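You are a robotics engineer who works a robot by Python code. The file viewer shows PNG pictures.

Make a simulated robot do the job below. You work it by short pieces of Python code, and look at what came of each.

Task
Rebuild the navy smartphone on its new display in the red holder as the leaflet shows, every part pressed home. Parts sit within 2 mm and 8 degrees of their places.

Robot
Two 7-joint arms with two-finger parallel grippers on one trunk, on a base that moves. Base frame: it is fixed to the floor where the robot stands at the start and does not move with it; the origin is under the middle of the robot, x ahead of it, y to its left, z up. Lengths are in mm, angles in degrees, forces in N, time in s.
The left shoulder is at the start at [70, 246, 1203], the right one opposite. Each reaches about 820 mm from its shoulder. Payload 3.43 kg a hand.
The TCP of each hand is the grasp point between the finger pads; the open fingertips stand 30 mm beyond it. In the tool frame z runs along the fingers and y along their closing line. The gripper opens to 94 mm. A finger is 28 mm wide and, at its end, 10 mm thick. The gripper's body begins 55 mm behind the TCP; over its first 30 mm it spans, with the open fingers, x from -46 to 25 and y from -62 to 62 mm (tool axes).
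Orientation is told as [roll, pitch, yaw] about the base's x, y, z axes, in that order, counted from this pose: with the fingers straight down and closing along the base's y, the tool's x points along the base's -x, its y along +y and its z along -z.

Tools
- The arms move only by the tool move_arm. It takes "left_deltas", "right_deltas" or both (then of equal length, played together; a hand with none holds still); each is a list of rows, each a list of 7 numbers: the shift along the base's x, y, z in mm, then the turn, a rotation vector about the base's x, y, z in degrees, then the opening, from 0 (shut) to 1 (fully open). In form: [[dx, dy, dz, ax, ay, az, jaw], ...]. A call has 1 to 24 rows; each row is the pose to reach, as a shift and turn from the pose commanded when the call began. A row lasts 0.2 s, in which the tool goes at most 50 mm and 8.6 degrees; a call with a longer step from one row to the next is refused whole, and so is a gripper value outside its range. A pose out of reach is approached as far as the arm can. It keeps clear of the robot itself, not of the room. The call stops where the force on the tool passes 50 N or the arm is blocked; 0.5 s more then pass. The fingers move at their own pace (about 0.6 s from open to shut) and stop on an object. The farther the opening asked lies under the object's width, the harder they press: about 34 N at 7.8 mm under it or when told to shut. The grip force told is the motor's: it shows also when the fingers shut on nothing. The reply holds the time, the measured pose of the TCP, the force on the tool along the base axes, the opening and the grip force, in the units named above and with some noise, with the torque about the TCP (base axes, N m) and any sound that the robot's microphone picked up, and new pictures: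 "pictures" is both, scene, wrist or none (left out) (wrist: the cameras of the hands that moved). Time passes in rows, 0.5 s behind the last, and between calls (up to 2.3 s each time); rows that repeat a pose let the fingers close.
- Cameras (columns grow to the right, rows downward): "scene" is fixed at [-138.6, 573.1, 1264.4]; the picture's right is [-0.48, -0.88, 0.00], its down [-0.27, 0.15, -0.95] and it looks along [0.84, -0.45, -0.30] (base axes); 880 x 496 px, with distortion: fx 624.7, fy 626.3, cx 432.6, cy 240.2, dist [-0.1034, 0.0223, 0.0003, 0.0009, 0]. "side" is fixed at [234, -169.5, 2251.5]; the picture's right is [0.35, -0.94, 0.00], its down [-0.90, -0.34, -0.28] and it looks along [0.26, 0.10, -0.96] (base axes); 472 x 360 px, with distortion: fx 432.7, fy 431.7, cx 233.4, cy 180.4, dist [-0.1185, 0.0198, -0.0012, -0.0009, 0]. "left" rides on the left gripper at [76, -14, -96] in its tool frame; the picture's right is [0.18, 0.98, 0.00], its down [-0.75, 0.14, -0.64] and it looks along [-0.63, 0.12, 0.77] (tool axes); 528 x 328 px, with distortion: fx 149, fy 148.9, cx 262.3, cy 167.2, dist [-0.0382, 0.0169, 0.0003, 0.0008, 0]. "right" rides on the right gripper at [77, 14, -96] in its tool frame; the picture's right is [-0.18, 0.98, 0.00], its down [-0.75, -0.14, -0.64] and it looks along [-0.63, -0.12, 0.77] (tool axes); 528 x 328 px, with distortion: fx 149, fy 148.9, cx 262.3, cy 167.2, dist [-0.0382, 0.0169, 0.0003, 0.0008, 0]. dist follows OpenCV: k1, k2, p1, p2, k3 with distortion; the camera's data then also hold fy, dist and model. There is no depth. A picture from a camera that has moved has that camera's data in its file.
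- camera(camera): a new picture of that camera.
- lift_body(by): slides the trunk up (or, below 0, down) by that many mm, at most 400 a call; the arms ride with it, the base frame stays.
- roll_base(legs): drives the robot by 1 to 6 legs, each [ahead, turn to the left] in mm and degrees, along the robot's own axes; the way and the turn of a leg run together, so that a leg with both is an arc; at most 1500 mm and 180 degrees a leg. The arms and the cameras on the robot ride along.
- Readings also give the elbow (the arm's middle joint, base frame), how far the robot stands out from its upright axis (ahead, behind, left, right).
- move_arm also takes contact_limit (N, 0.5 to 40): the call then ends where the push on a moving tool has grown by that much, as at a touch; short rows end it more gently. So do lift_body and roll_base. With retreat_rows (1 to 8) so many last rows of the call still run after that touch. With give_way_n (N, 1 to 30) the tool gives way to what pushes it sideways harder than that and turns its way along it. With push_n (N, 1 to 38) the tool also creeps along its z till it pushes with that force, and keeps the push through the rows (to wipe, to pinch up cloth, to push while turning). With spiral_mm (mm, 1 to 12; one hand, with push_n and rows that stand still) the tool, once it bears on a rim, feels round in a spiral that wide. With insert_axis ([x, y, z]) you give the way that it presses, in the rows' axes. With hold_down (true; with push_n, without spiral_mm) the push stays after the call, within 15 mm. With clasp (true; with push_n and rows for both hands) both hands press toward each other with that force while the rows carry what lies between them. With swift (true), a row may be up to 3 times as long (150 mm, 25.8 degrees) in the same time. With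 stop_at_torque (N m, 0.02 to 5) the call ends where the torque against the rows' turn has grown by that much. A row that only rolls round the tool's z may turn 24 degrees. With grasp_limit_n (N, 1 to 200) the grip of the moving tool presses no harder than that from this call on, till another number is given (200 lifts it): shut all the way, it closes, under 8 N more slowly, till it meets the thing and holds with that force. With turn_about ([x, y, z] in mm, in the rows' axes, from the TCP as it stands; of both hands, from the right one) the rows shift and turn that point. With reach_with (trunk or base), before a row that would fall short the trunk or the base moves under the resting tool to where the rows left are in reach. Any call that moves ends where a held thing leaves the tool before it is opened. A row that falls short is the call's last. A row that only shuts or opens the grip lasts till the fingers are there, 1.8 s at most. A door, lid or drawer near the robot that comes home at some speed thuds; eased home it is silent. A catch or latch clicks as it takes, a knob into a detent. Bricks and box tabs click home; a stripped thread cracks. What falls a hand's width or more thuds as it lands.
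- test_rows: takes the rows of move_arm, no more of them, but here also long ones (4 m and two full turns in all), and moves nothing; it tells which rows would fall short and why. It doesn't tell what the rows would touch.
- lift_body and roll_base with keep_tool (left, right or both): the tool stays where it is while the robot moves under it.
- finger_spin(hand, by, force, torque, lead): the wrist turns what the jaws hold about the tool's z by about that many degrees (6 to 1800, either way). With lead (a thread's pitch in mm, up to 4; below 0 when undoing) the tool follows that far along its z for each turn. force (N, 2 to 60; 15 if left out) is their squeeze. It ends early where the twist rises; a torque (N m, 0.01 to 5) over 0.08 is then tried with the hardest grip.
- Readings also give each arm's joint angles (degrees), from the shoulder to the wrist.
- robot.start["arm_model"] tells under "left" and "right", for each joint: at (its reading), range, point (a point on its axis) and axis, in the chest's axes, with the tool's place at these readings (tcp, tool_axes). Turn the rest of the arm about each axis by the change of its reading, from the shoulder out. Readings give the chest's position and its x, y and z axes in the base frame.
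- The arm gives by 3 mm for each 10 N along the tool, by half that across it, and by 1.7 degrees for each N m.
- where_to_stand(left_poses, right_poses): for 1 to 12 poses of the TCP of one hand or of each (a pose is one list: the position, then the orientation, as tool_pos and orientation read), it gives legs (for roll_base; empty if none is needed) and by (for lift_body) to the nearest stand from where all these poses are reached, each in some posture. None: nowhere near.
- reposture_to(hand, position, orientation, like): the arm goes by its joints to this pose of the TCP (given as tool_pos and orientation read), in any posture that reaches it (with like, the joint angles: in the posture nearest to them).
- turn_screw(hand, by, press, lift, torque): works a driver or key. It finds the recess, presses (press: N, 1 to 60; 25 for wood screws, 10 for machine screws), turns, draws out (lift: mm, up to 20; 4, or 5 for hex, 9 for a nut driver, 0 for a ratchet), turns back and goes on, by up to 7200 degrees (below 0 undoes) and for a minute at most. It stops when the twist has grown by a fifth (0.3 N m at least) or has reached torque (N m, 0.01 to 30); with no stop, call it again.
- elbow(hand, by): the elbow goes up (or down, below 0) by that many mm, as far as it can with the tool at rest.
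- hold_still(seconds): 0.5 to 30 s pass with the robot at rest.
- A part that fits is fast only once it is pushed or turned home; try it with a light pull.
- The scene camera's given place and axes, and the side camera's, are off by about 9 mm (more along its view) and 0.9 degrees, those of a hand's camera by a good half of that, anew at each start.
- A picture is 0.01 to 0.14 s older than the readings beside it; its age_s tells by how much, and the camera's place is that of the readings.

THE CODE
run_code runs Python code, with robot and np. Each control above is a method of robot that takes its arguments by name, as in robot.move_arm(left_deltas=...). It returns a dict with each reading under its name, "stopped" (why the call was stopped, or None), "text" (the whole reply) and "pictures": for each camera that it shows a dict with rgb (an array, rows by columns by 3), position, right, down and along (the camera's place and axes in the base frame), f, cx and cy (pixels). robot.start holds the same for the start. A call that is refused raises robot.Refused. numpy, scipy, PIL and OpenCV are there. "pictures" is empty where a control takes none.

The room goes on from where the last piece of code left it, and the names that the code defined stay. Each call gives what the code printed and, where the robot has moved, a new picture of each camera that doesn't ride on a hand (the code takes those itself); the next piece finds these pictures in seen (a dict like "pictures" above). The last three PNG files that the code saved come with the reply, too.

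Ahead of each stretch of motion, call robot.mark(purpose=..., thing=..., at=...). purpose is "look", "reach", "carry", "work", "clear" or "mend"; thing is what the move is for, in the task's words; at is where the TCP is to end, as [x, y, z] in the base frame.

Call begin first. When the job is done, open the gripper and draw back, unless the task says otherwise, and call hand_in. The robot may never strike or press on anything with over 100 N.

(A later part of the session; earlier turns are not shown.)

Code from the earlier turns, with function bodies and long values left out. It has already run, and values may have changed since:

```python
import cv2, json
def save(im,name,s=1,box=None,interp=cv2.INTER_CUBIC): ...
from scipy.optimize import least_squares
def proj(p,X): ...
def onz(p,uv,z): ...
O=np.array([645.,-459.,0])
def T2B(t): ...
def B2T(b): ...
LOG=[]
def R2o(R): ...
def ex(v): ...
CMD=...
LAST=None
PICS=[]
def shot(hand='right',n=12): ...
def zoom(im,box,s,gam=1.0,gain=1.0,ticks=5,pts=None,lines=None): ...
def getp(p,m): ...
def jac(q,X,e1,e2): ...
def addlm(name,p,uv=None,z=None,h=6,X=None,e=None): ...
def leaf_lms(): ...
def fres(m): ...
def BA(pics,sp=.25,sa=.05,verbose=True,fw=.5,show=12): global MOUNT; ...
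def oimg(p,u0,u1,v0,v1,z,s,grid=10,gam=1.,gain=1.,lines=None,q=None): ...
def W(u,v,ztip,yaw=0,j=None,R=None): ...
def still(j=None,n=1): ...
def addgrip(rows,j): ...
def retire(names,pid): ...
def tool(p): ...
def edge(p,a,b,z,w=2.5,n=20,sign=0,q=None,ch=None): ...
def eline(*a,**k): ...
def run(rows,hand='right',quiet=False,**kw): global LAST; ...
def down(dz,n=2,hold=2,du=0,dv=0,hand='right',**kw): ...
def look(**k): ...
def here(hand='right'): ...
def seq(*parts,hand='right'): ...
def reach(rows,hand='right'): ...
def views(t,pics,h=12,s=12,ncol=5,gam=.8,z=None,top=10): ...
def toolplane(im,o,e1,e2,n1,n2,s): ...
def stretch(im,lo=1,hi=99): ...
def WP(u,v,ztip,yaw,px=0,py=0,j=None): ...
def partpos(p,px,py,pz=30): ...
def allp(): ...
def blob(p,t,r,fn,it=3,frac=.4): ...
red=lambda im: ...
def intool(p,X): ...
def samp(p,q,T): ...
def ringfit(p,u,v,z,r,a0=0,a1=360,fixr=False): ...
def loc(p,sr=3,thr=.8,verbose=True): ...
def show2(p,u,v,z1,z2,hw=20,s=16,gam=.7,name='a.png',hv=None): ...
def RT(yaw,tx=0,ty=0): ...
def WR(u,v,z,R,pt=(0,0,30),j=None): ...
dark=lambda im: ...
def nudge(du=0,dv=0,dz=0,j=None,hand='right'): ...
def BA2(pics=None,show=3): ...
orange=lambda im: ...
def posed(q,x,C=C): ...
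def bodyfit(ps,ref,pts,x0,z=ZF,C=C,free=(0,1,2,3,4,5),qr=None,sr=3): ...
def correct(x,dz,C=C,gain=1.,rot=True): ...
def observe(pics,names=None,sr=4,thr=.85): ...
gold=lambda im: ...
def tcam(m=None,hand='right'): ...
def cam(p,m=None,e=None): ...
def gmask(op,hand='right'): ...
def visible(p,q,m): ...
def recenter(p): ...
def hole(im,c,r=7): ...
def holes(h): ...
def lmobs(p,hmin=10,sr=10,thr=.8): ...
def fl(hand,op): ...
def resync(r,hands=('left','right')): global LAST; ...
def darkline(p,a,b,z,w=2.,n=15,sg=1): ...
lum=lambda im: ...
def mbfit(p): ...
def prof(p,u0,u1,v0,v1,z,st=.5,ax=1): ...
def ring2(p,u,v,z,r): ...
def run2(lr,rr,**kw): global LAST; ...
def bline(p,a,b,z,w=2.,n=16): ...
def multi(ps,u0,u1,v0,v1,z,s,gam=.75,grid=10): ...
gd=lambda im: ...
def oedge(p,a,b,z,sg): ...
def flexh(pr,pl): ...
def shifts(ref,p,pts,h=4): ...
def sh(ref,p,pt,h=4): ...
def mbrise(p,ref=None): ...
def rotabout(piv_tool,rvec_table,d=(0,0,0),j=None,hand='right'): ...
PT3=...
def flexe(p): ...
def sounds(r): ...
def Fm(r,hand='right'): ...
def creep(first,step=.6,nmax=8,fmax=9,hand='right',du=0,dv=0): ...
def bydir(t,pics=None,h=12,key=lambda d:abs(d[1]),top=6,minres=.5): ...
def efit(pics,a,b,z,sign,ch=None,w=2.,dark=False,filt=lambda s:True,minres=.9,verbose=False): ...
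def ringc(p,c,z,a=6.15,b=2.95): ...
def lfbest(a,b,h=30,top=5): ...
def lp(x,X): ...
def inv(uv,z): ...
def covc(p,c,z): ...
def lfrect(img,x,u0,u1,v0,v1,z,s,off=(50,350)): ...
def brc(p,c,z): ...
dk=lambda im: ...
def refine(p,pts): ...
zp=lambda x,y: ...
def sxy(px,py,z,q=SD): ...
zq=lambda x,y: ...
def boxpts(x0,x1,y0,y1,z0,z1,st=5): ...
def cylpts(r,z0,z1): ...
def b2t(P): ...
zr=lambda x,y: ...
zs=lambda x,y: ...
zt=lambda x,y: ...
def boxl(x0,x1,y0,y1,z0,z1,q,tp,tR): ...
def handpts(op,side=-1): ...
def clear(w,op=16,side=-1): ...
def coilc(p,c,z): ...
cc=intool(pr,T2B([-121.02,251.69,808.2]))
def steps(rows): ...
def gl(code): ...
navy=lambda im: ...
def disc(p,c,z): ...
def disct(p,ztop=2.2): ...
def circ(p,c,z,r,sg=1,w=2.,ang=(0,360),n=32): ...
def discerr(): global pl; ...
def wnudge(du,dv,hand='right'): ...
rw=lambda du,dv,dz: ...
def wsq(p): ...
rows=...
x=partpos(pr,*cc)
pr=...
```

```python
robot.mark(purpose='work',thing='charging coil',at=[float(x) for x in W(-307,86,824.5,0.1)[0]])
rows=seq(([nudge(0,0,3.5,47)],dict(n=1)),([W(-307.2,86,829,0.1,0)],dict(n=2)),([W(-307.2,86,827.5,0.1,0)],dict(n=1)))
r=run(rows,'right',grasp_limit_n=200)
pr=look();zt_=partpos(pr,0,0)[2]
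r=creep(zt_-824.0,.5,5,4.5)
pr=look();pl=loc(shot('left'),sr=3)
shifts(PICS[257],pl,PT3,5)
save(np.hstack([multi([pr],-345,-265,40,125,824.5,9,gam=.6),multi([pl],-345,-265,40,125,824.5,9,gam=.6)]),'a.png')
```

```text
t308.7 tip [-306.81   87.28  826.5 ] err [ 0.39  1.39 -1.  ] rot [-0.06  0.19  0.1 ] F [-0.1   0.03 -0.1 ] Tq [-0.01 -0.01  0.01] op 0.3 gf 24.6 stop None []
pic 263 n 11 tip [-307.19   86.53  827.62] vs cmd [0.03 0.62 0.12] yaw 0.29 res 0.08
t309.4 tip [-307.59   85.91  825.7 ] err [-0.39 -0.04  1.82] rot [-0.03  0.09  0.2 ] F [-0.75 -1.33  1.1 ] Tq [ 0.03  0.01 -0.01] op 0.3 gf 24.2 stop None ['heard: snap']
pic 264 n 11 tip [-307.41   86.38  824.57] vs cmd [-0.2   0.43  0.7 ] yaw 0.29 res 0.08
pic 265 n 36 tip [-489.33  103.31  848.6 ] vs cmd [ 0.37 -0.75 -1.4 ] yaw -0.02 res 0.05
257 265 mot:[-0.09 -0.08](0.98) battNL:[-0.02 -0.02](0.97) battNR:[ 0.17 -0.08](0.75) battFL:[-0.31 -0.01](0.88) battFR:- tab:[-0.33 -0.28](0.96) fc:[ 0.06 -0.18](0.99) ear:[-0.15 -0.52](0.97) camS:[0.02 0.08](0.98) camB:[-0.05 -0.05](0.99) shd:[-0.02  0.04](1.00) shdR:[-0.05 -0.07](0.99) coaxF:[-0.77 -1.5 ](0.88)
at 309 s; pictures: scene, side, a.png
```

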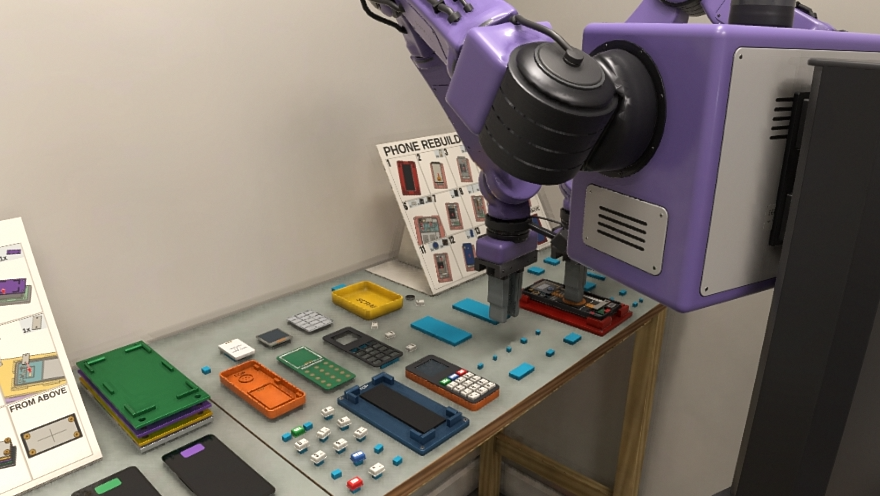

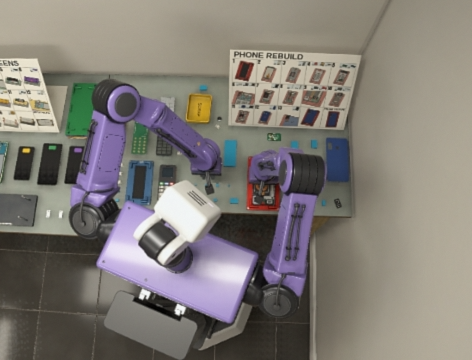

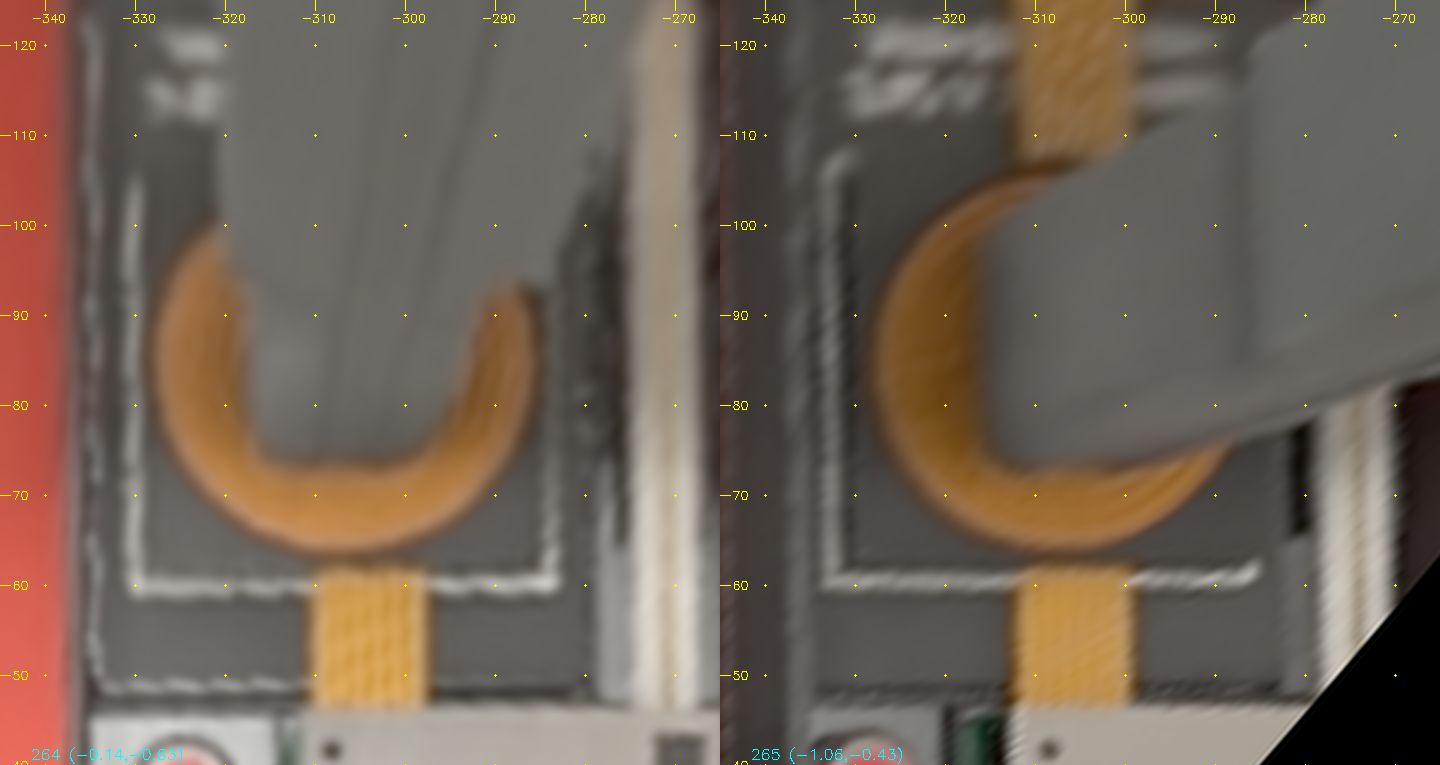

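```python
def big(i,box=(0,0,300,328),s=2.6,gam=.8,**k): return zoom(PICS[i]['rgb'],box,s,gam=gam,ticks=20,**k)
def wl(i,u):
    q=cam(PICS[i]);L_=[]
    for z_ in(0,100,800):
        P=T2B(np.c_[np.full(60,u),np.linspace(-700,520,60),np.full(60,z_)]);ok=((P-q['position'])@q['along'])/np.linalg.norm(P-q['position'],axis=1)>.35
        if ok.sum()>1: L_.append(proj(q,P[ok]))
    return L_
sel=[228,202,182,239]
print([(i,B2T(cam(PICS[i])['position']).round(0)) for i in sel])
save(np.hstack([big(228),big(182)]),'a.png');save(np.hstack([big(239),big(154)]),'b.png')
```

```text
[(228, array([-190.,  -49.,  933.])), (202, array([-230.,  -27.,  940.])), (182, array([-319.,  -52.,  951.])), (239, array([-136.,  167.,  940.]))]
at 309 s; pictures: a.png, b.png
```

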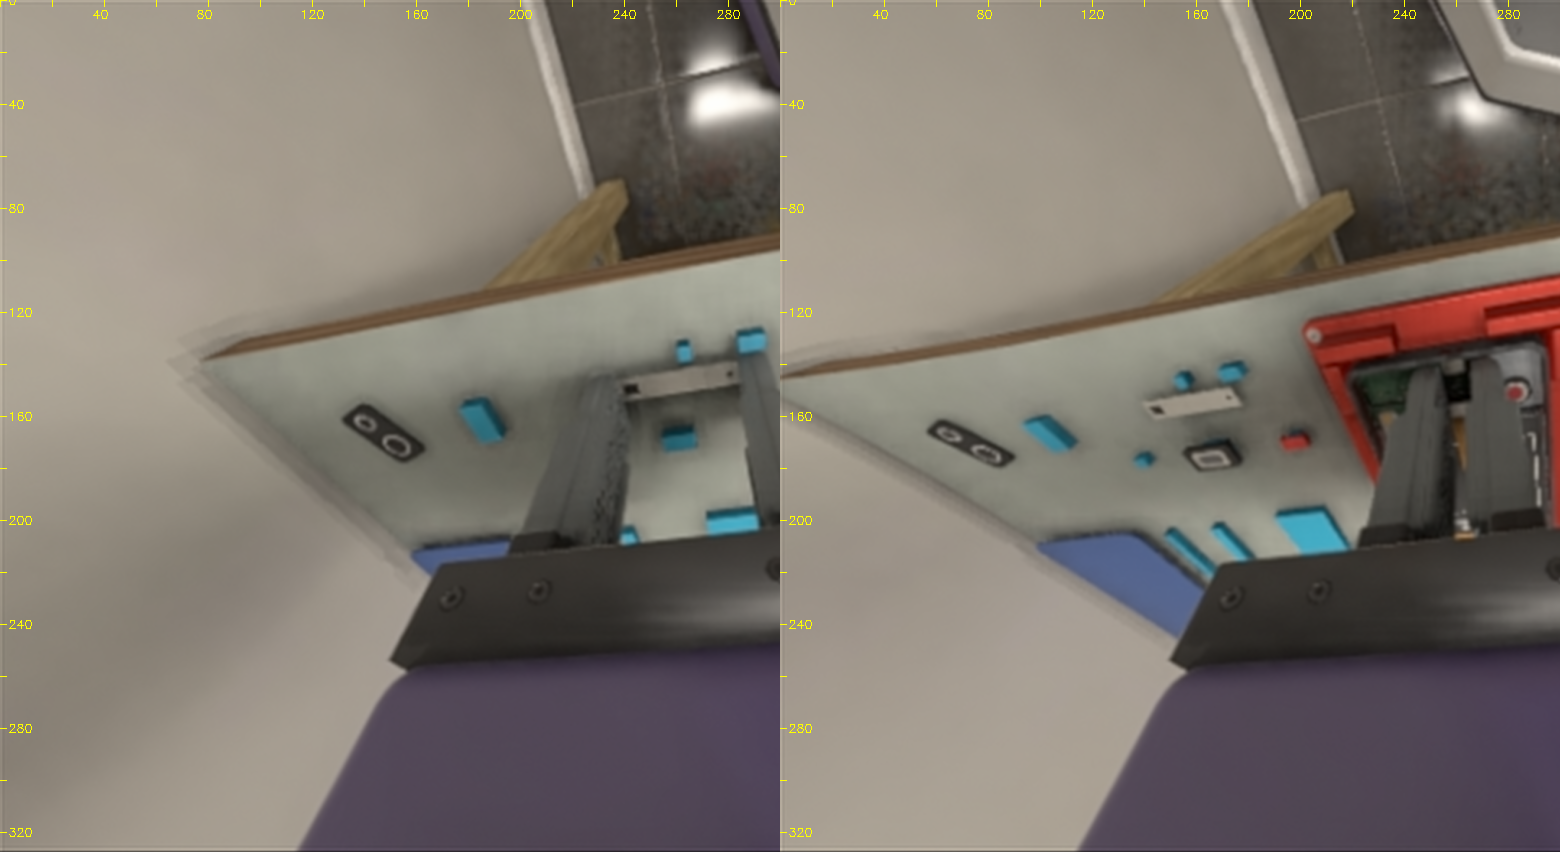

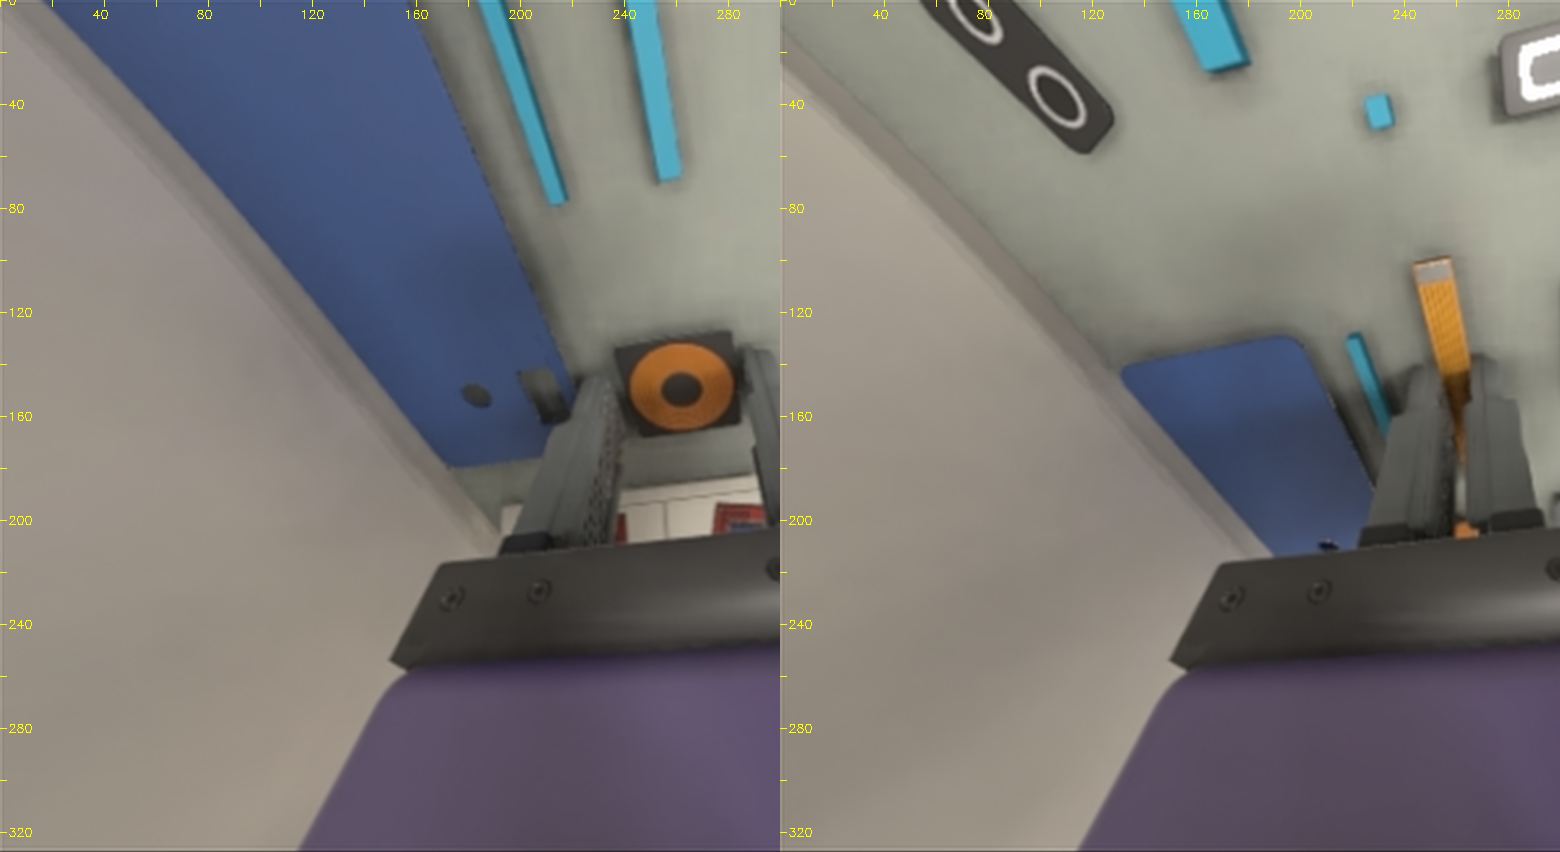

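```python
def skirt(p):
    q=cam(p);out=[]
    for v_ in(-250,-170,-90):
        us=np.arange(-60,110,.5);P=T2B(np.stack(np.broadcast_arrays(us[:,None],v_+np.linspace(-25,25,11)[None,:],0.),-1));m=proj(q,P)
        if ((P-q['position'])@q['along']).min()<100 or m[...,1].min()<1 or m[...,0].min()<1 or m[...,0].max()>526 or m[...,1].max()>200: out.append(None);continue
        g=getp(p,m.astype(np.float32)).mean((1,2));d=np.gradient(g);i=d.argmax();j=i+d[i:].argmin()
        ce=lambda k,s:(lambda w_:(w_@us[k-10:k+11])/w_.sum())(np.maximum(s*d[k-10:k+11]-.5*s*d[k],0)) if 10<k<len(us)-11 else np.nan
        out.append((ce(i,1),ce(j,-1)))
    return out
T_=[]
for p in PICS[39:]:
    if p['cam']!='right': continue
    c0=B2T(cam(p)['position'])
    if c0[1]>20: continue
    o=skirt(p)
    if o[1]: T_.append([p['id'],c0[0],c0[2],*o[1],*(o[0] or (np.nan,np.nan)),*(o[2] or (np.nan,np.nan))])
T_=np.array(T_);T_=T_[np.argsort(T_[:,1])];np.set_printoptions(linewidth=200,suppress=True);print(T_[::4].round(1));print(T_[-6:].round(1))
for col in(3,4):
    ok=np.isfinite(T_[:,col]);s=least_squares(lambda x:(T_[ok,1]+(x[0]-T_[ok,1])*T_[ok,2]/(T_[ok,2]-x[1])-T_[ok,col]),[20,50],loss='soft_l1');print(col,s.x.round(1),np.median(abs(s.fun)).round(2))
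for i in (228,154,202): print(i,eline(PICS[i],(5,0),(5,90),800,w=6))
```

```text
code267:7: RuntimeWarning: invalid value encountered in scalar divide
  ce=lambda k,s:(lambda w_:(w_@us[k-10:k+11])/w_.sum())(np.maximum(s*d[k-10:k+11]-.5*s*d[k],0)) if 10<k<len(us)-11 else np.nan
[[  48.  -551.4  946.3    6.6   87.     nan    nan    7.1   86.9]
 [  67.  -422.5  936.2    6.7   71.8    nan    nan    6.7   70.7]
 [ 260.  -322.8  956.1    7.5   60.     nan    nan    7.7   60.2]
 [ 173.  -319.9  959.     8.3   59.9    nan    nan    8.    60.4]
 [ 180.  -319.2  951.4    8.1   60.1    nan    nan    7.7   60.2]
 [ 175.  -319.1  951.     7.7   58.8    nan    nan    7.3   60.1]
 [ 207.  -318.7  955.8    8.8   60.3    nan    nan    8.3   60.6]
 [  69.  -313.3  952.     8.3   59.1    nan    nan    7.5   59.5]
 [ 232.  -304.5  955.8    8.1   57.6    nan    nan    7.6   58.2]
 [ 235.  -302.7  958.7    8.1   57.4    nan    nan    7.5   57.7]
 [ 200.  -294.2  956.9    8.    57.1    nan    nan    7.4   56.6]
 [ 203.  -229.7  935.7    8.9   50.9    nan    nan    8.6   50.7]
 [  91.  -214.7  995.7    7.4   45.6    7.8   46.2    6.7   46.2]
 [  89.  -214.6  995.9    7.3   45.7    7.8   46.1    6.7   45.9]
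 [ 112.  -214.4  995.6    6.5   44.2    6.8   44.7    5.9   45.6]
 [ 226.  -189.6  938.9    7.5   45.     nan    nan    7.8   44.7]]
[[ 112.  -214.4  995.6    6.5   44.2    6.8   44.7    5.9   45.6]
 [  76.  -214.4  995.7    7.4   45.1    7.6   45.7    6.7   46.4]
 [ 124.  -214.3  995.7    6.9   45.1    7.2   45.6    6.3   45.6]
 [  85.  -214.2  995.9    7.2   45.6    7.7   46.     6.7   46. ]
 [ 226.  -189.6  938.9    7.5   45.     nan    nan    7.8   44.7]
 [ 228.  -189.6  933.3    8.5   46.1    nan    nan    8.8   45.7]]
3 [7.7 0.4] 0.51
4 [ 19.5 100.5] 0.41
228 (array([ 7.75, 45.  ]), np.float64(-2.33), np.float64(1.39))
154 (array([ 7.64, 45.  ]), np.float64(-3.91), np.float64(2.75))
202 (array([ 9.92, 45.  ]), np.float64(0.26), np.float64(0.55))
at 309 s; pictures: none, as the robot has not moved
```

```python
RP=[p for p in PICS if p['cam']=='right' and p['id']>=39];bl=np.array([-1,0,1.])
print('L',efit(RP,(-76.3,125),(-76.3,175),807.3,1,bl,3,minres=.6))
print('R',efit(RP,(1,125),(1,175),807.3,-1,bl,3,minres=.6))
print('N',efit(RP,(-10,113),(-65,113),807.3,1,bl,3,minres=.6))
print('F',efit(RP,(-10,277),(-45,277),807.3,-1,bl,3,minres=.5))
for i in (154,153,151,139,140,137,211,213,239,241):
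    p=PICS[i];c0=B2T(cam(p)['position']);o=[]
    for a,b,s in(((-76.3,125),(-76.3,175),1),((-76.5,185),(-76.5,230),1),((1,125),(1,175),-1),((1,200),(1,265),-1),((-10,113),(-65,113),1),((-10,277),(-45,277),-1)):
        try: e=eline(p,a,b,807.3,w=3,sign=s,ch=bl);o.append('%s %.2f'%(e[0],e[1]) if e[2]<.25 else '-')
        except Exception: o.append('-')
    print(i,c0.round(0),o)
save(np.hstack([multi([PICS[213]],-140,20,150,290,807.3,5.5,gam=.7),multi([PICS[154]],-140,20,90,230,807.3,5.5,gam=.7)]),'a.png')
save(np.vstack([zoom(PICS[213]['rgb'],(60,40,200,200),6,gam=.6,ticks=20)]),'b.png')
```

```text
L {'pos': np.float64(-75.98), 'z': np.float64(807.33), 'n': 17, 'srange': [-1.79, -0.5], 'res': np.float64(0.12), 'ang': np.float64(0.66)}
R {'pos': np.float64(2.8), 'z': np.float64(807.34), 'n': 30, 'srange': [-2.24, -0.82], 'res': np.float64(0.12), 'ang': np.float64(0.43)}
N {'pos': np.float64(112.83), 'z': np.float64(808.0), 'n': 38, 'srange': [-0.76, -0.01], 'res': np.float64(0.11), 'ang': np.float64(0.42)}
F {'pos': np.float64(278.53), 'z': np.float64(807.13), 'n': 4, 'srange': [-0.92, -0.83], 'res': np.float64(0.03), 'ang': np.float64(0.44)}
154 [-146.   65.  937.] ['[-76.09 150.  ] 1.07', '-', '[  2.74 150.  ] 0.39', '-', '[-37.5  113.12] 0.35', '-']
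153 [-146.   64.  936.] ['-', '-', '[  2.77 150.  ] 0.34', '-', '[-37.5  113.11] 0.32', '-']
151 [-145.   65.  944.] ['[-75.92 150.  ] 0.23', '-', '[  2.76 150.  ] 0.31', '-', '[-37.5 113.2] 0.46', '-']
139 [-109.   66.  936.] ['-', '-', '[  3.07 150.  ] 0.42', '-', '[-37.5  113.82] 0.40', '-']
140 [-109.   66.  936.] ['-', '-', '[  2.99 150.  ] 0.43', '-', '[-37.5  113.71] 0.37', '-']
137 [-111.   63.  945.] ['-', '-', '[  2.74 150.  ] 0.34', '-', '[-37.5 113.1] 0.42', '-']
211 [-205.  159.  941.] ['[-74.97 150.  ] 0.53', '[-75.33 207.5 ] 0.21', '-', '[  3.2 232.5] 0.37', '-', '[-27.5  278.36] 0.49']
213 [-205.  158.  936.] ['[-74.87 150.  ] 0.67', '[-75.19 207.5 ] 0.38', '-', '[  3.27 232.5 ] 0.27', '-', '[-27.5  278.39] 0.43']
239 [-136.  167.  940.] ['-', '[-76.89 207.5 ] 0.24', '-', '[  1.52 232.5 ] 0.37', '-', '[-27.5  278.43] 0.31']
241 [-137.  167.  935.] ['-', '[-77.1 207.5] 0.04', '-', '[  1.45 232.5 ] 0.27', '-', '[-27.5  278.32] 0.45']
at 309 s; pictures: a.png, b.png
```

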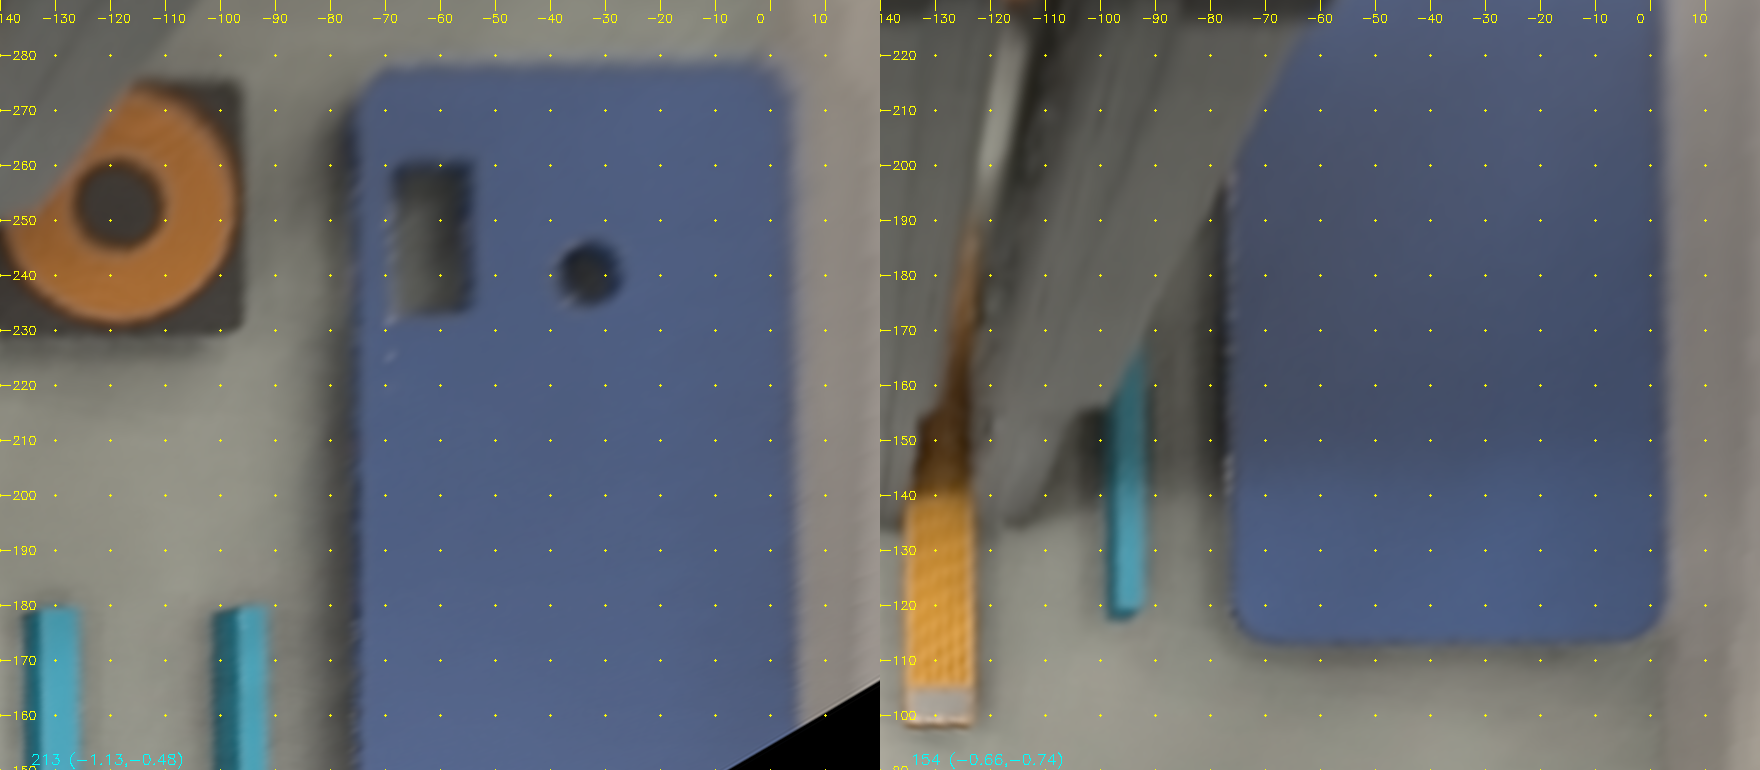

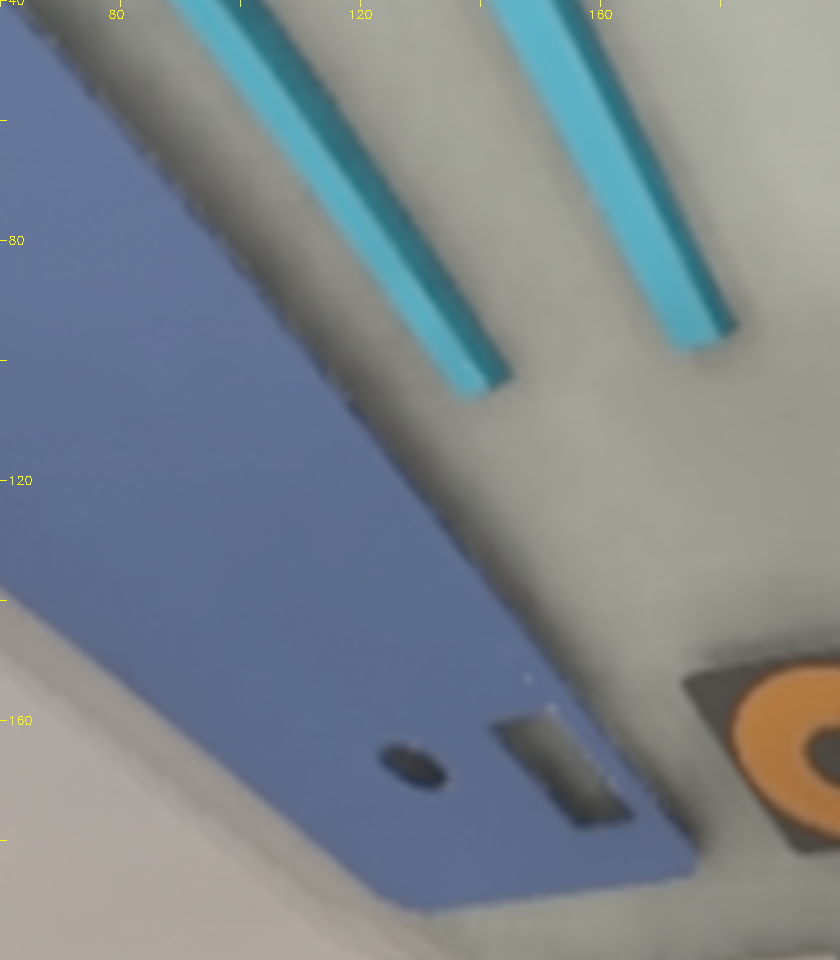

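```python
for L_ in LOG:
    if L_['hand']=='right':
        t_=B2T(L_['cp'])
        if t_[0]>-200 and abs(np.array(L_['r']['chest position'])[0]-227)<10: print(L_['r']['time_s'],t_.round(0),'yaw %.0f'%(R2o(L_['cR'])[2]-18),'elbow',B2T(L_['r']['right_elbow']).round(0),L_['r']['right_joint angles'])
print(B2T(LAST['right_elbow']),LAST['right_joint angles'])
print(robot.start['arm_model']['right'])
```

```text
188.6 [-188.  134.  849.] yaw -7 elbow [-171.  -44. 1324.] [120.3, 6.3, 13.3, 97.3, -24.4, -32.6, 26.0]
189.6 [-188.  134.  838.] yaw -7 elbow [-170.  -39. 1318.] [118.5, 5.8, 13.1, 96.2, -24.5, -31.6, 26.2]
190.3 [-188.  134.  838.] yaw -7 elbow [-170.  -39. 1317.] [118.6, 5.5, 12.8, 96.4, -24.8, -31.0, 26.3]
199.7 [-94. 150. 844.] yaw -0 elbow [-109.  -64. 1291.] [114.8, 19.1, 14.2, 85.4, -26.8, -41.5, 11.8]
200.7 [-94. 151. 836.] yaw 0 elbow [-112.  -62. 1284.] [113.0, 19.0, 14.5, 83.9, -26.9, -41.3, 11.0]
201.6 [-94. 151. 836.] yaw 0 elbow [-112.  -62. 1284.] [112.9, 19.0, 14.6, 83.8, -26.9, -41.3, 10.9]
211.2 [-129.  150.  844.] yaw 0 elbow [-130.  -53. 1299.] [115.6, 14.7, 14.2, 88.3, -26.3, -38.9, 14.7]
212.0 [-130.  149.  836.] yaw 0 elbow [-130.  -52. 1298.] [114.6, 14.3, 14.1, 87.9, -26.5, -38.1, 14.7]
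213.0 [-130.  149.  836.] yaw 0 elbow [-130.  -52. 1298.] [114.6, 14.4, 14.1, 87.8, -26.4, -38.2, 14.6]
243.8 [-169.   59.  843.] yaw 0 elbow [-154.  -63. 1347.] [125.7, 9.6, 6.7, 112.7, -35.7, -19.5, 20.1]
245.7 [-169.   60.  838.] yaw 0 elbow [-158.  -60. 1344.] [124.7, 9.4, 6.7, 111.9, -35.7, -19.2, 20.0]
261.4 [-190.  244.  840.] yaw 0 elbow [-179.  -13. 1246.] [103.9, 3.2, 22.0, 63.8, -17.7, -53.4, 19.6]
263.0 [-190.  244.  836.] yaw 0 elbow [-179.  -14. 1243.] [103.2, 3.0, 21.9, 63.3, -17.8, -53.1, 19.5]
272.3 [-174.   37.  838.] yaw 0 elbow [-158.  -62. 1350.] [125.9, 8.1, 5.1, 116.4, -38.1, -15.0, 21.0]
273.7 [-174.   36.  833.] yaw 0 elbow [-162.  -61. 1345.] [125.0, 7.6, 4.8, 116.1, -38.3, -14.0, 21.0]
281.7 [-120.  251.  841.] yaw 0 elbow [-149.  -25. 1220.] [99.3, 9.1, 23.1, 53.8, -16.1, -59.5, 12.5]
283.2 [-121.  251.  836.] yaw 0 elbow [-151.  -19. 1218.] [98.5, 8.8, 23.1, 53.2, -16.0, -59.3, 12.3]
[-251.9  -35.5 1352. ] [127.1, -9.3, 19.8, 111.3, -27.8, -22.0, 36.7]
{'at': [169.25, -16.73, -14.11, 131.81, 40.74, -52.07, -17.58], 'range': [[-66.0, 170.0], [-23.0, 147.0], [-147.0, 147.0], [2.0, 144.0], [-164.0, 164.0], [-164.0, 164.0], [-172.0, 172.0]], 'point': [[69.8, -177.0, 0.1], [69.8, -246.2, 0.1], [85.3, -221.2, 81.8], [150.2, -169.8, 269.2], [237.5, -207.2, 211.7], [374.2, -290.4, 50.1], [374.2, -290.5, -4.9]], 'axis': [[0.0, -1.0, 0.0001], [0.9825, 0.0, -0.1865], [0.1786, 0.2879, 0.9409], [0.1874, 0.9288, -0.3198], [0.6009, -0.366, -0.7106], [-0.2615, -0.8257, -0.4998], [0.0004, -0.0006, -1.0]], 'slides': [False, False, False, False, False, False, False], 'tcp': [374.3, -290.5, -139.9], 'tool_axes': [[-1.0, 0.0003, -0.0004], [0.0003, 1.0, -0.0006], [0.0004, -0.0006, -1.0]]}
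at 309 s; pictures: none, as the robot has not moved
```

```python
RB=RT(0.2,0,2);RB0=RT(0.2,0,1)
print(B2T(O+RB@[0,40,0]),B2T(O+RB@[0,0,-100]))
robot.mark(purpose='reach',thing='back cover',at=[float(x) for x in WR(-37.8,195,804,RB)[0]])
rows=seq(([nudge(0,0,11)],dict(n=1)),([WR(-275,102,842,RT(.1,0,.3),j=20),WR(-75,188,832,RB,j=81),WR(-46,195,820,RB,j=81)],dict(n=8)),([WR(-39.5,195,811,RB,j=81)],dict(n=2)));print(steps(rows))
c=CMD['right'];print([clear((c['p']+q[:3],ex(q[3:6])@c['R']),81-4,1)['rwall'] for q in rows[-4:]])
if reach(rows):
    r=run(rows,'right');print(B2T(r['right_elbow']))
    pr=look();pl=loc(shot('left'),sr=3)
    save(multi([pr],-110,30,100,290,808,6,gam=.7),'a.png')
    save(multi([pl],-345,-255,10,180,824.5,6),'b.png')
    save(cv2.resize(pr['rgb'].astype(np.uint8),None,fx=2.5,fy=2.5,interpolation=cv2.INTER_CUBIC),'c.png')
```

```text
[-39.98  -0.14  -1.4 ] [-3.49 -0.01 99.94]
[(11, np.float64(0.0)), (22, np.float64(0.2)), (41, np.float64(0.3)), (41, np.float64(0.3)), (41, np.float64(0.3)), (41, np.float64(0.3)), (41, np.float64(0.3)), (40, np.float64(0.2)), (18, np.float64(0.0)), (6, np.float64(0.0)), (6, np.float64(0.0))]
[(28, 'fing'), (11, 'fing'), (8, 'fing'), (5, 'fing')]
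11 every row is in reach
t312.0 tip [-39.78 193.88 811.62] err [-0.33 -1.07  0.62] rot [-0.13  0.06  0.2 ] F [ 0.02  1.04 -0.9 ] Tq [0. 0. 0.] op 81.5 gf 0.1 stop None []
[-103.53  -58.78 1248.1 ]
pic 266 n 16 tip [-39.29 194.88 811.58] vs cmd [ 0.15 -0.08  0.58] yaw 0.32 res 0.03
pic 267 n 36 tip [-488.96  103.37  848.55] vs cmd [ 0.76 -0.7  -1.46] yaw -0.02 res 0.06
at 312 s; pictures: scene, side, a.png, b.png, c.png
```

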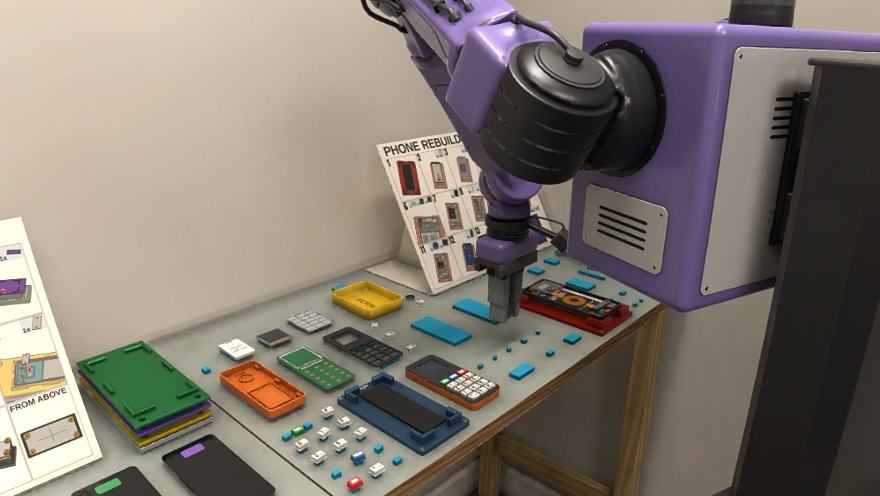

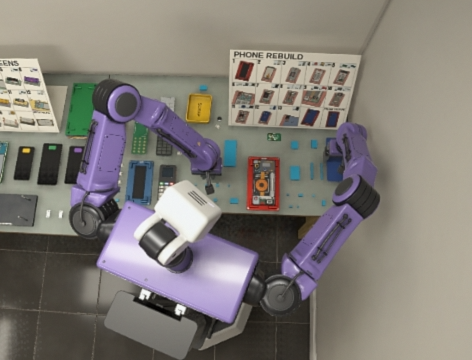

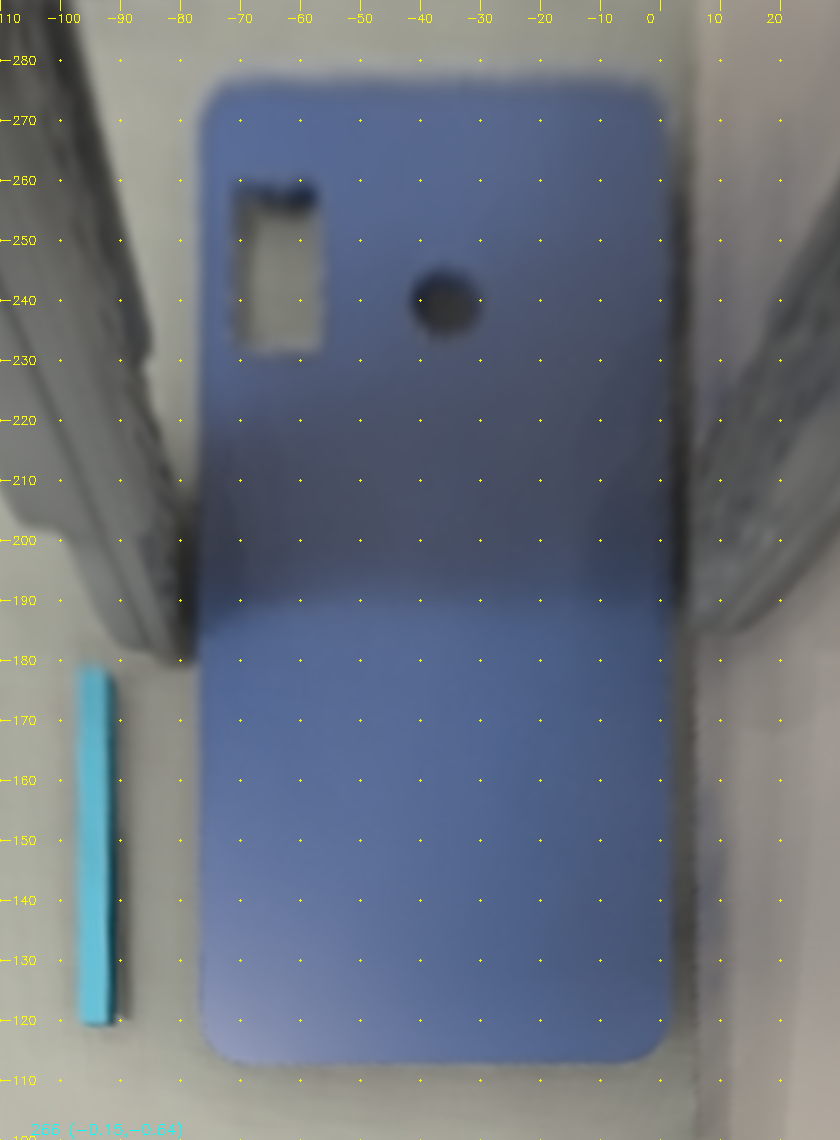

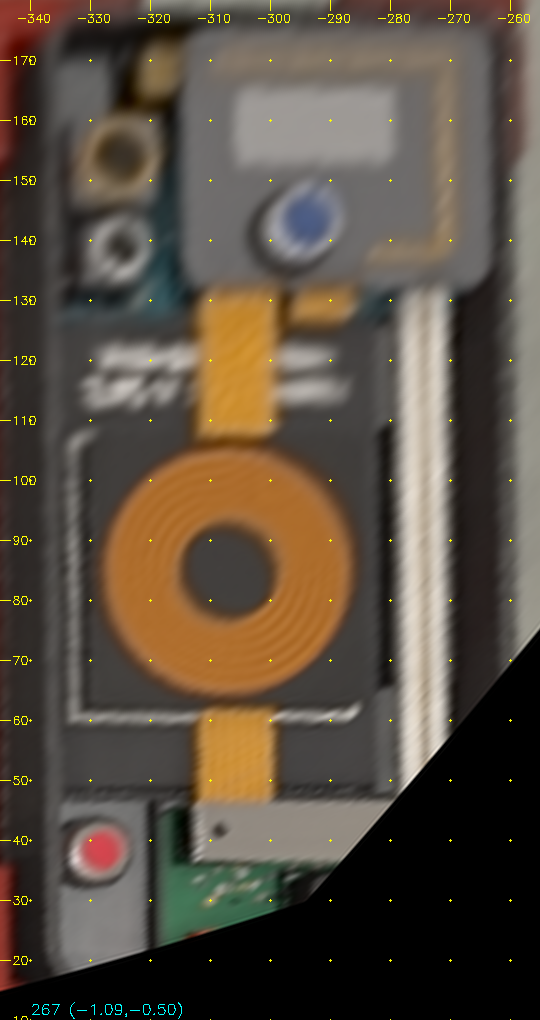

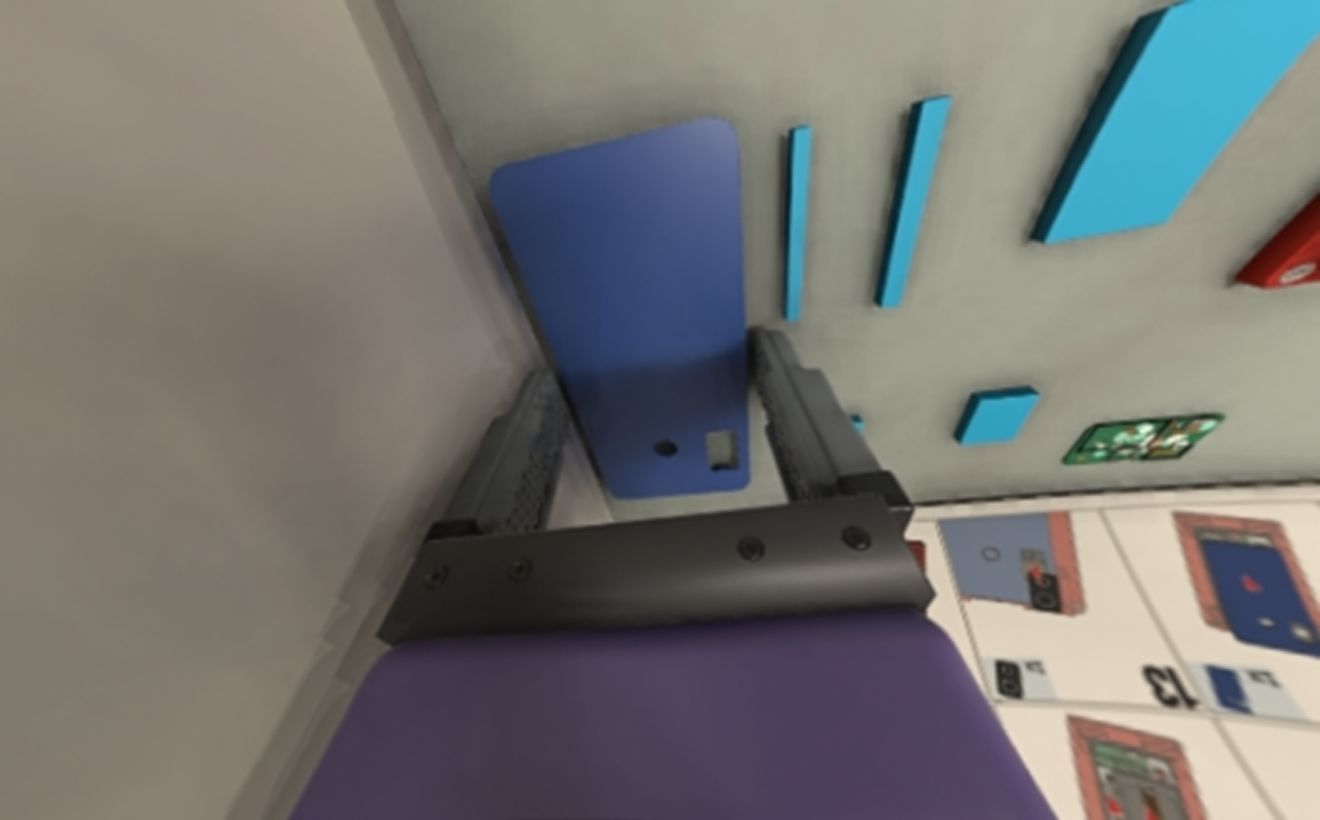

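```python
def bcov(p,c,z,w=3,yaw=.4):
    u,v=c[:2];t_=np.tan(np.radians(yaw));E={}
    for n,a,b,s in(('L1',(-38.7,-70),(-38.7,-25),1),('L2',(-38.7,30),(-38.7,70),1),('R1',(38.7,-70),(38.7,-25),-1),('R2',(38.7,30),(38.7,70),-1),('N',(28,-82),(-28,-82),1),('F',(28,82),(-28,82),-1)):
        f=lambda a:(u+a[0]-a[1]*t_,v+a[1]+a[0]*t_)
        try: E[n]=eline(p,f(a),f(b),z,w=w,sign=s,ch=bl)
        except Exception: E[n]=None
    print({k:(e[0].tolist(),float(e[1]),float(e[2])) if e else None for k,e in E.items()});return E
for z_ in(807.5,808.1): E=bcov(pr,(-37.6,195),z_)
print(circ(pr,(-35.8,239.6),808,6.3,-1,.1), B2T(onz(cam(pr),blob(pr,(-35.8,239.6,808),8,lambda im:-(im@bl)),808)))
print('fingers',partpos(pr,0,40.75-.3,30),partpos(pr,0,-40.75-.3,30))
```

```text
{'L1': ([-76.85, 147.22], -0.06, 0.09), 'L2': ([-76.95, 244.73], 0.06, 0.06), 'R1': ([2.06, 147.77], 0.27, 0.04), 'R2': ([1.71, 245.28], -0.1, 0.13), 'N': ([-37.03, 112.71], 0.24, 0.03), 'F': ([-38.18, 277.6], 0.45, 0.13)}
{'L1': ([-76.78, 147.22], -0.05, 0.09), 'L2': ([-76.87, 244.73], 0.08, 0.06), 'R1': ([1.78, 147.77], 0.26, 0.04), 'R2': ([1.46, 245.28], -0.15, 0.14), 'N': ([-37.03, 112.69], 0.23, 0.03), 'F': ([-38.17, 276.99], 0.43, 0.07)}
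[-35.8 239.6   6.4] [-35.63 238.2  808.  ]
fingers [-79.71 194.65 810.08] [  1.73 195.11 813.1 ]
at 312 s; pictures: none, as the robot has not moved
```

```python
r=run(seq(([nudge(1.3,0,-3.3)],dict(n=2))),'right')
pr=look();fl_,fr_=partpos(pr,0,40.75-.3,30),partpos(pr,0,-40.75-.3,30);E=bcov(pr,(-37.6,195),808.1)
gl_=(E['L1'][0][0]+E['L2'][0][0])/2+.3-fl_[0];gr_=fr_[0]-(E['R1'][0][0]+E['R2'][0][0])/2+.3;print(fl_,fr_,gl_,gr_)
if min(gl_,gr_)>.8:
    r=run(seq(([nudge((gl_-gr_)/2*.5,0,805.5-fr_[2])],dict(n=2)),('hold',1)),'right')
    pr=look();print(partpos(pr,0,40.75-.3,30),partpos(pr,0,-40.75-.3,30));E=bcov(pr,(-37.6,195),808.1)
```

```text
t312.7 tip [-37.9  195.65 808.62] err [0.19 0.65 0.92] rot [-0.19 -0.06  0.2 ] F [0.25 0.76 0.  ] Tq [0.   0.   0.03] op 81.5 gf 0.2 stop None []
pic 268 n 14 tip [-38.56 195.28 808.35] vs cmd [-0.46  0.33  0.65] yaw 0.32 res 0.04
{'L1': ([-76.64, 147.23], 0.18, 0.1), 'L2': ([-76.72, 244.73], -0.01, 0.03), 'R1': ([1.98, 147.77], 0.33, 0.05), 'R2': ([1.62, 245.28], -0.15, 0.12), 'N': ([-37.02, 112.62], 0.24, 0.02), 'F': ([-38.17, 277.07], 0.41, 0.09)}
[-78.98 195.05 806.81] [  2.46 195.51 809.92] 2.60261621640403 0.9565672879505618
t313.4 tip [-37.71 195.27 803.62] err [-0.03  0.27  0.34] rot [-0.19 -0.06  0.2 ] F [ 0.31  0.95 -0.8 ] Tq [ 0.04 -0.05  0.02] op 81.5 gf 0.1 stop None []
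pic 269 n 10 tip [-37.92 195.11 803.61] vs cmd [-0.2   0.14  0.33] yaw 0.35 res 0.05
[-78.34 194.86 802.09] [  3.11 195.36 805.14]
{'L1': ([-76.65, 147.23], 0.16, 0.11), 'L2': ([-76.85, 244.73], 0.55, 0.07), 'R1': ([1.75, 147.77], 0.33, 0.05), 'R2': ([1.4, 245.27], -0.02, 0.08), 'N': ([-37.03, 112.94], 0.28, 0.02), 'F': ([-38.17, 276.94], 0.43, 0.07)}
at 313 s; pictures: scene, side
```

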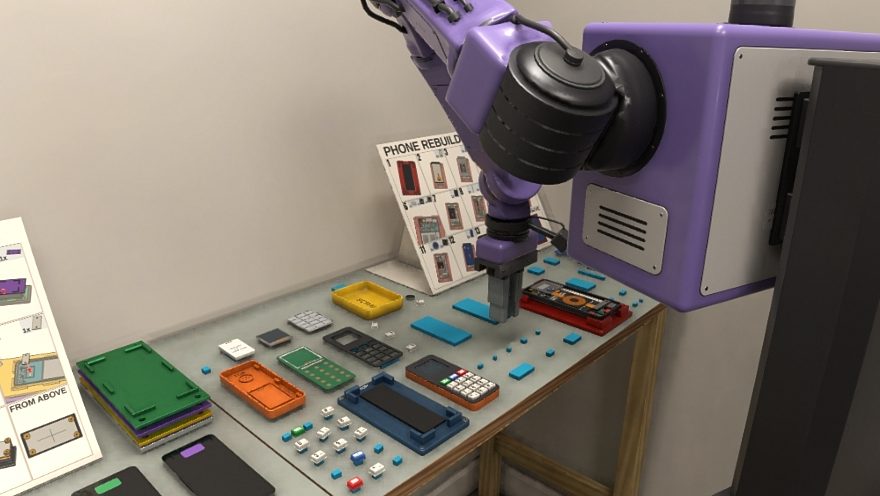

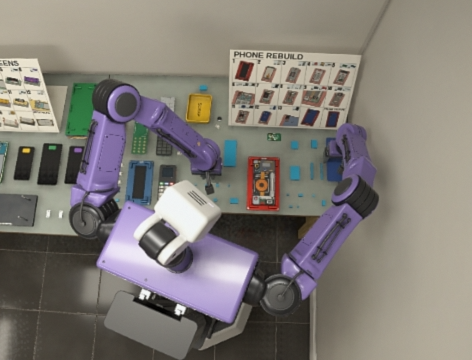

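```python
r=run(seq(('grip',70)),'right',grasp_limit_n=14)
pr=look();E=bcov(pr,(-37.6,195),808.1)
def bcen(E,z):
    u=np.mean([E[k][0][0] for k in('L1','L2','R1','R2')]);v=(E['N'][0][1]+E['F'][0][1])/2
    ya=np.degrees(np.arctan(((E['L1'][0][0]+E['R1'][0][0])-(E['L2'][0][0]+E['R2'][0][0]))/2/97.5))
    return np.array([u,v,z]).round(2),round(ya,2),round((E['N'][1]+E['F'][1])/2,2),round(E['F'][0][1]-E['N'][0][1],2)
print(bcen(E,808.1));kc=intool(pr,T2B(bcen(E,808.1)[0]));PREF=pr;print(kc)
save(multi([pr],-110,30,100,290,808,6,gam=.7),'a.png')
```

```text
t313.9 tip [-37.65 195.46 803.52] err [0.04 0.46 0.24] rot [-0.19 -0.06  0.2 ] F [0.3  0.12 0.3 ] Tq [-0.    0.02 -0.01] op 77.1 gf 12.0 stop None []
pic 270 n 10 tip [-37.88 195.33 803.53] vs cmd [-0.17  0.36  0.25] yaw 0.34 res 0.04
{'L1': ([-76.92, 147.22], -0.08, 0.05), 'L2': ([-77.06, 244.73], 0.5, 0.06), 'R1': ([1.54, 147.77], 0.33, 0.04), 'R2': ([1.17, 245.27], -0.26, 0.15), 'N': ([-37.03, 113.08], 0.29, 0.02), 'F': ([-38.17, 277.3], -0.11, 0.07)}
(array([-37.82, 195.19, 808.1 ]), np.float64(0.15), np.float64(0.09), np.float64(164.22))
[ 0.15 -0.23 25.44]
at 314 s; pictures: scene, side, a.png
```

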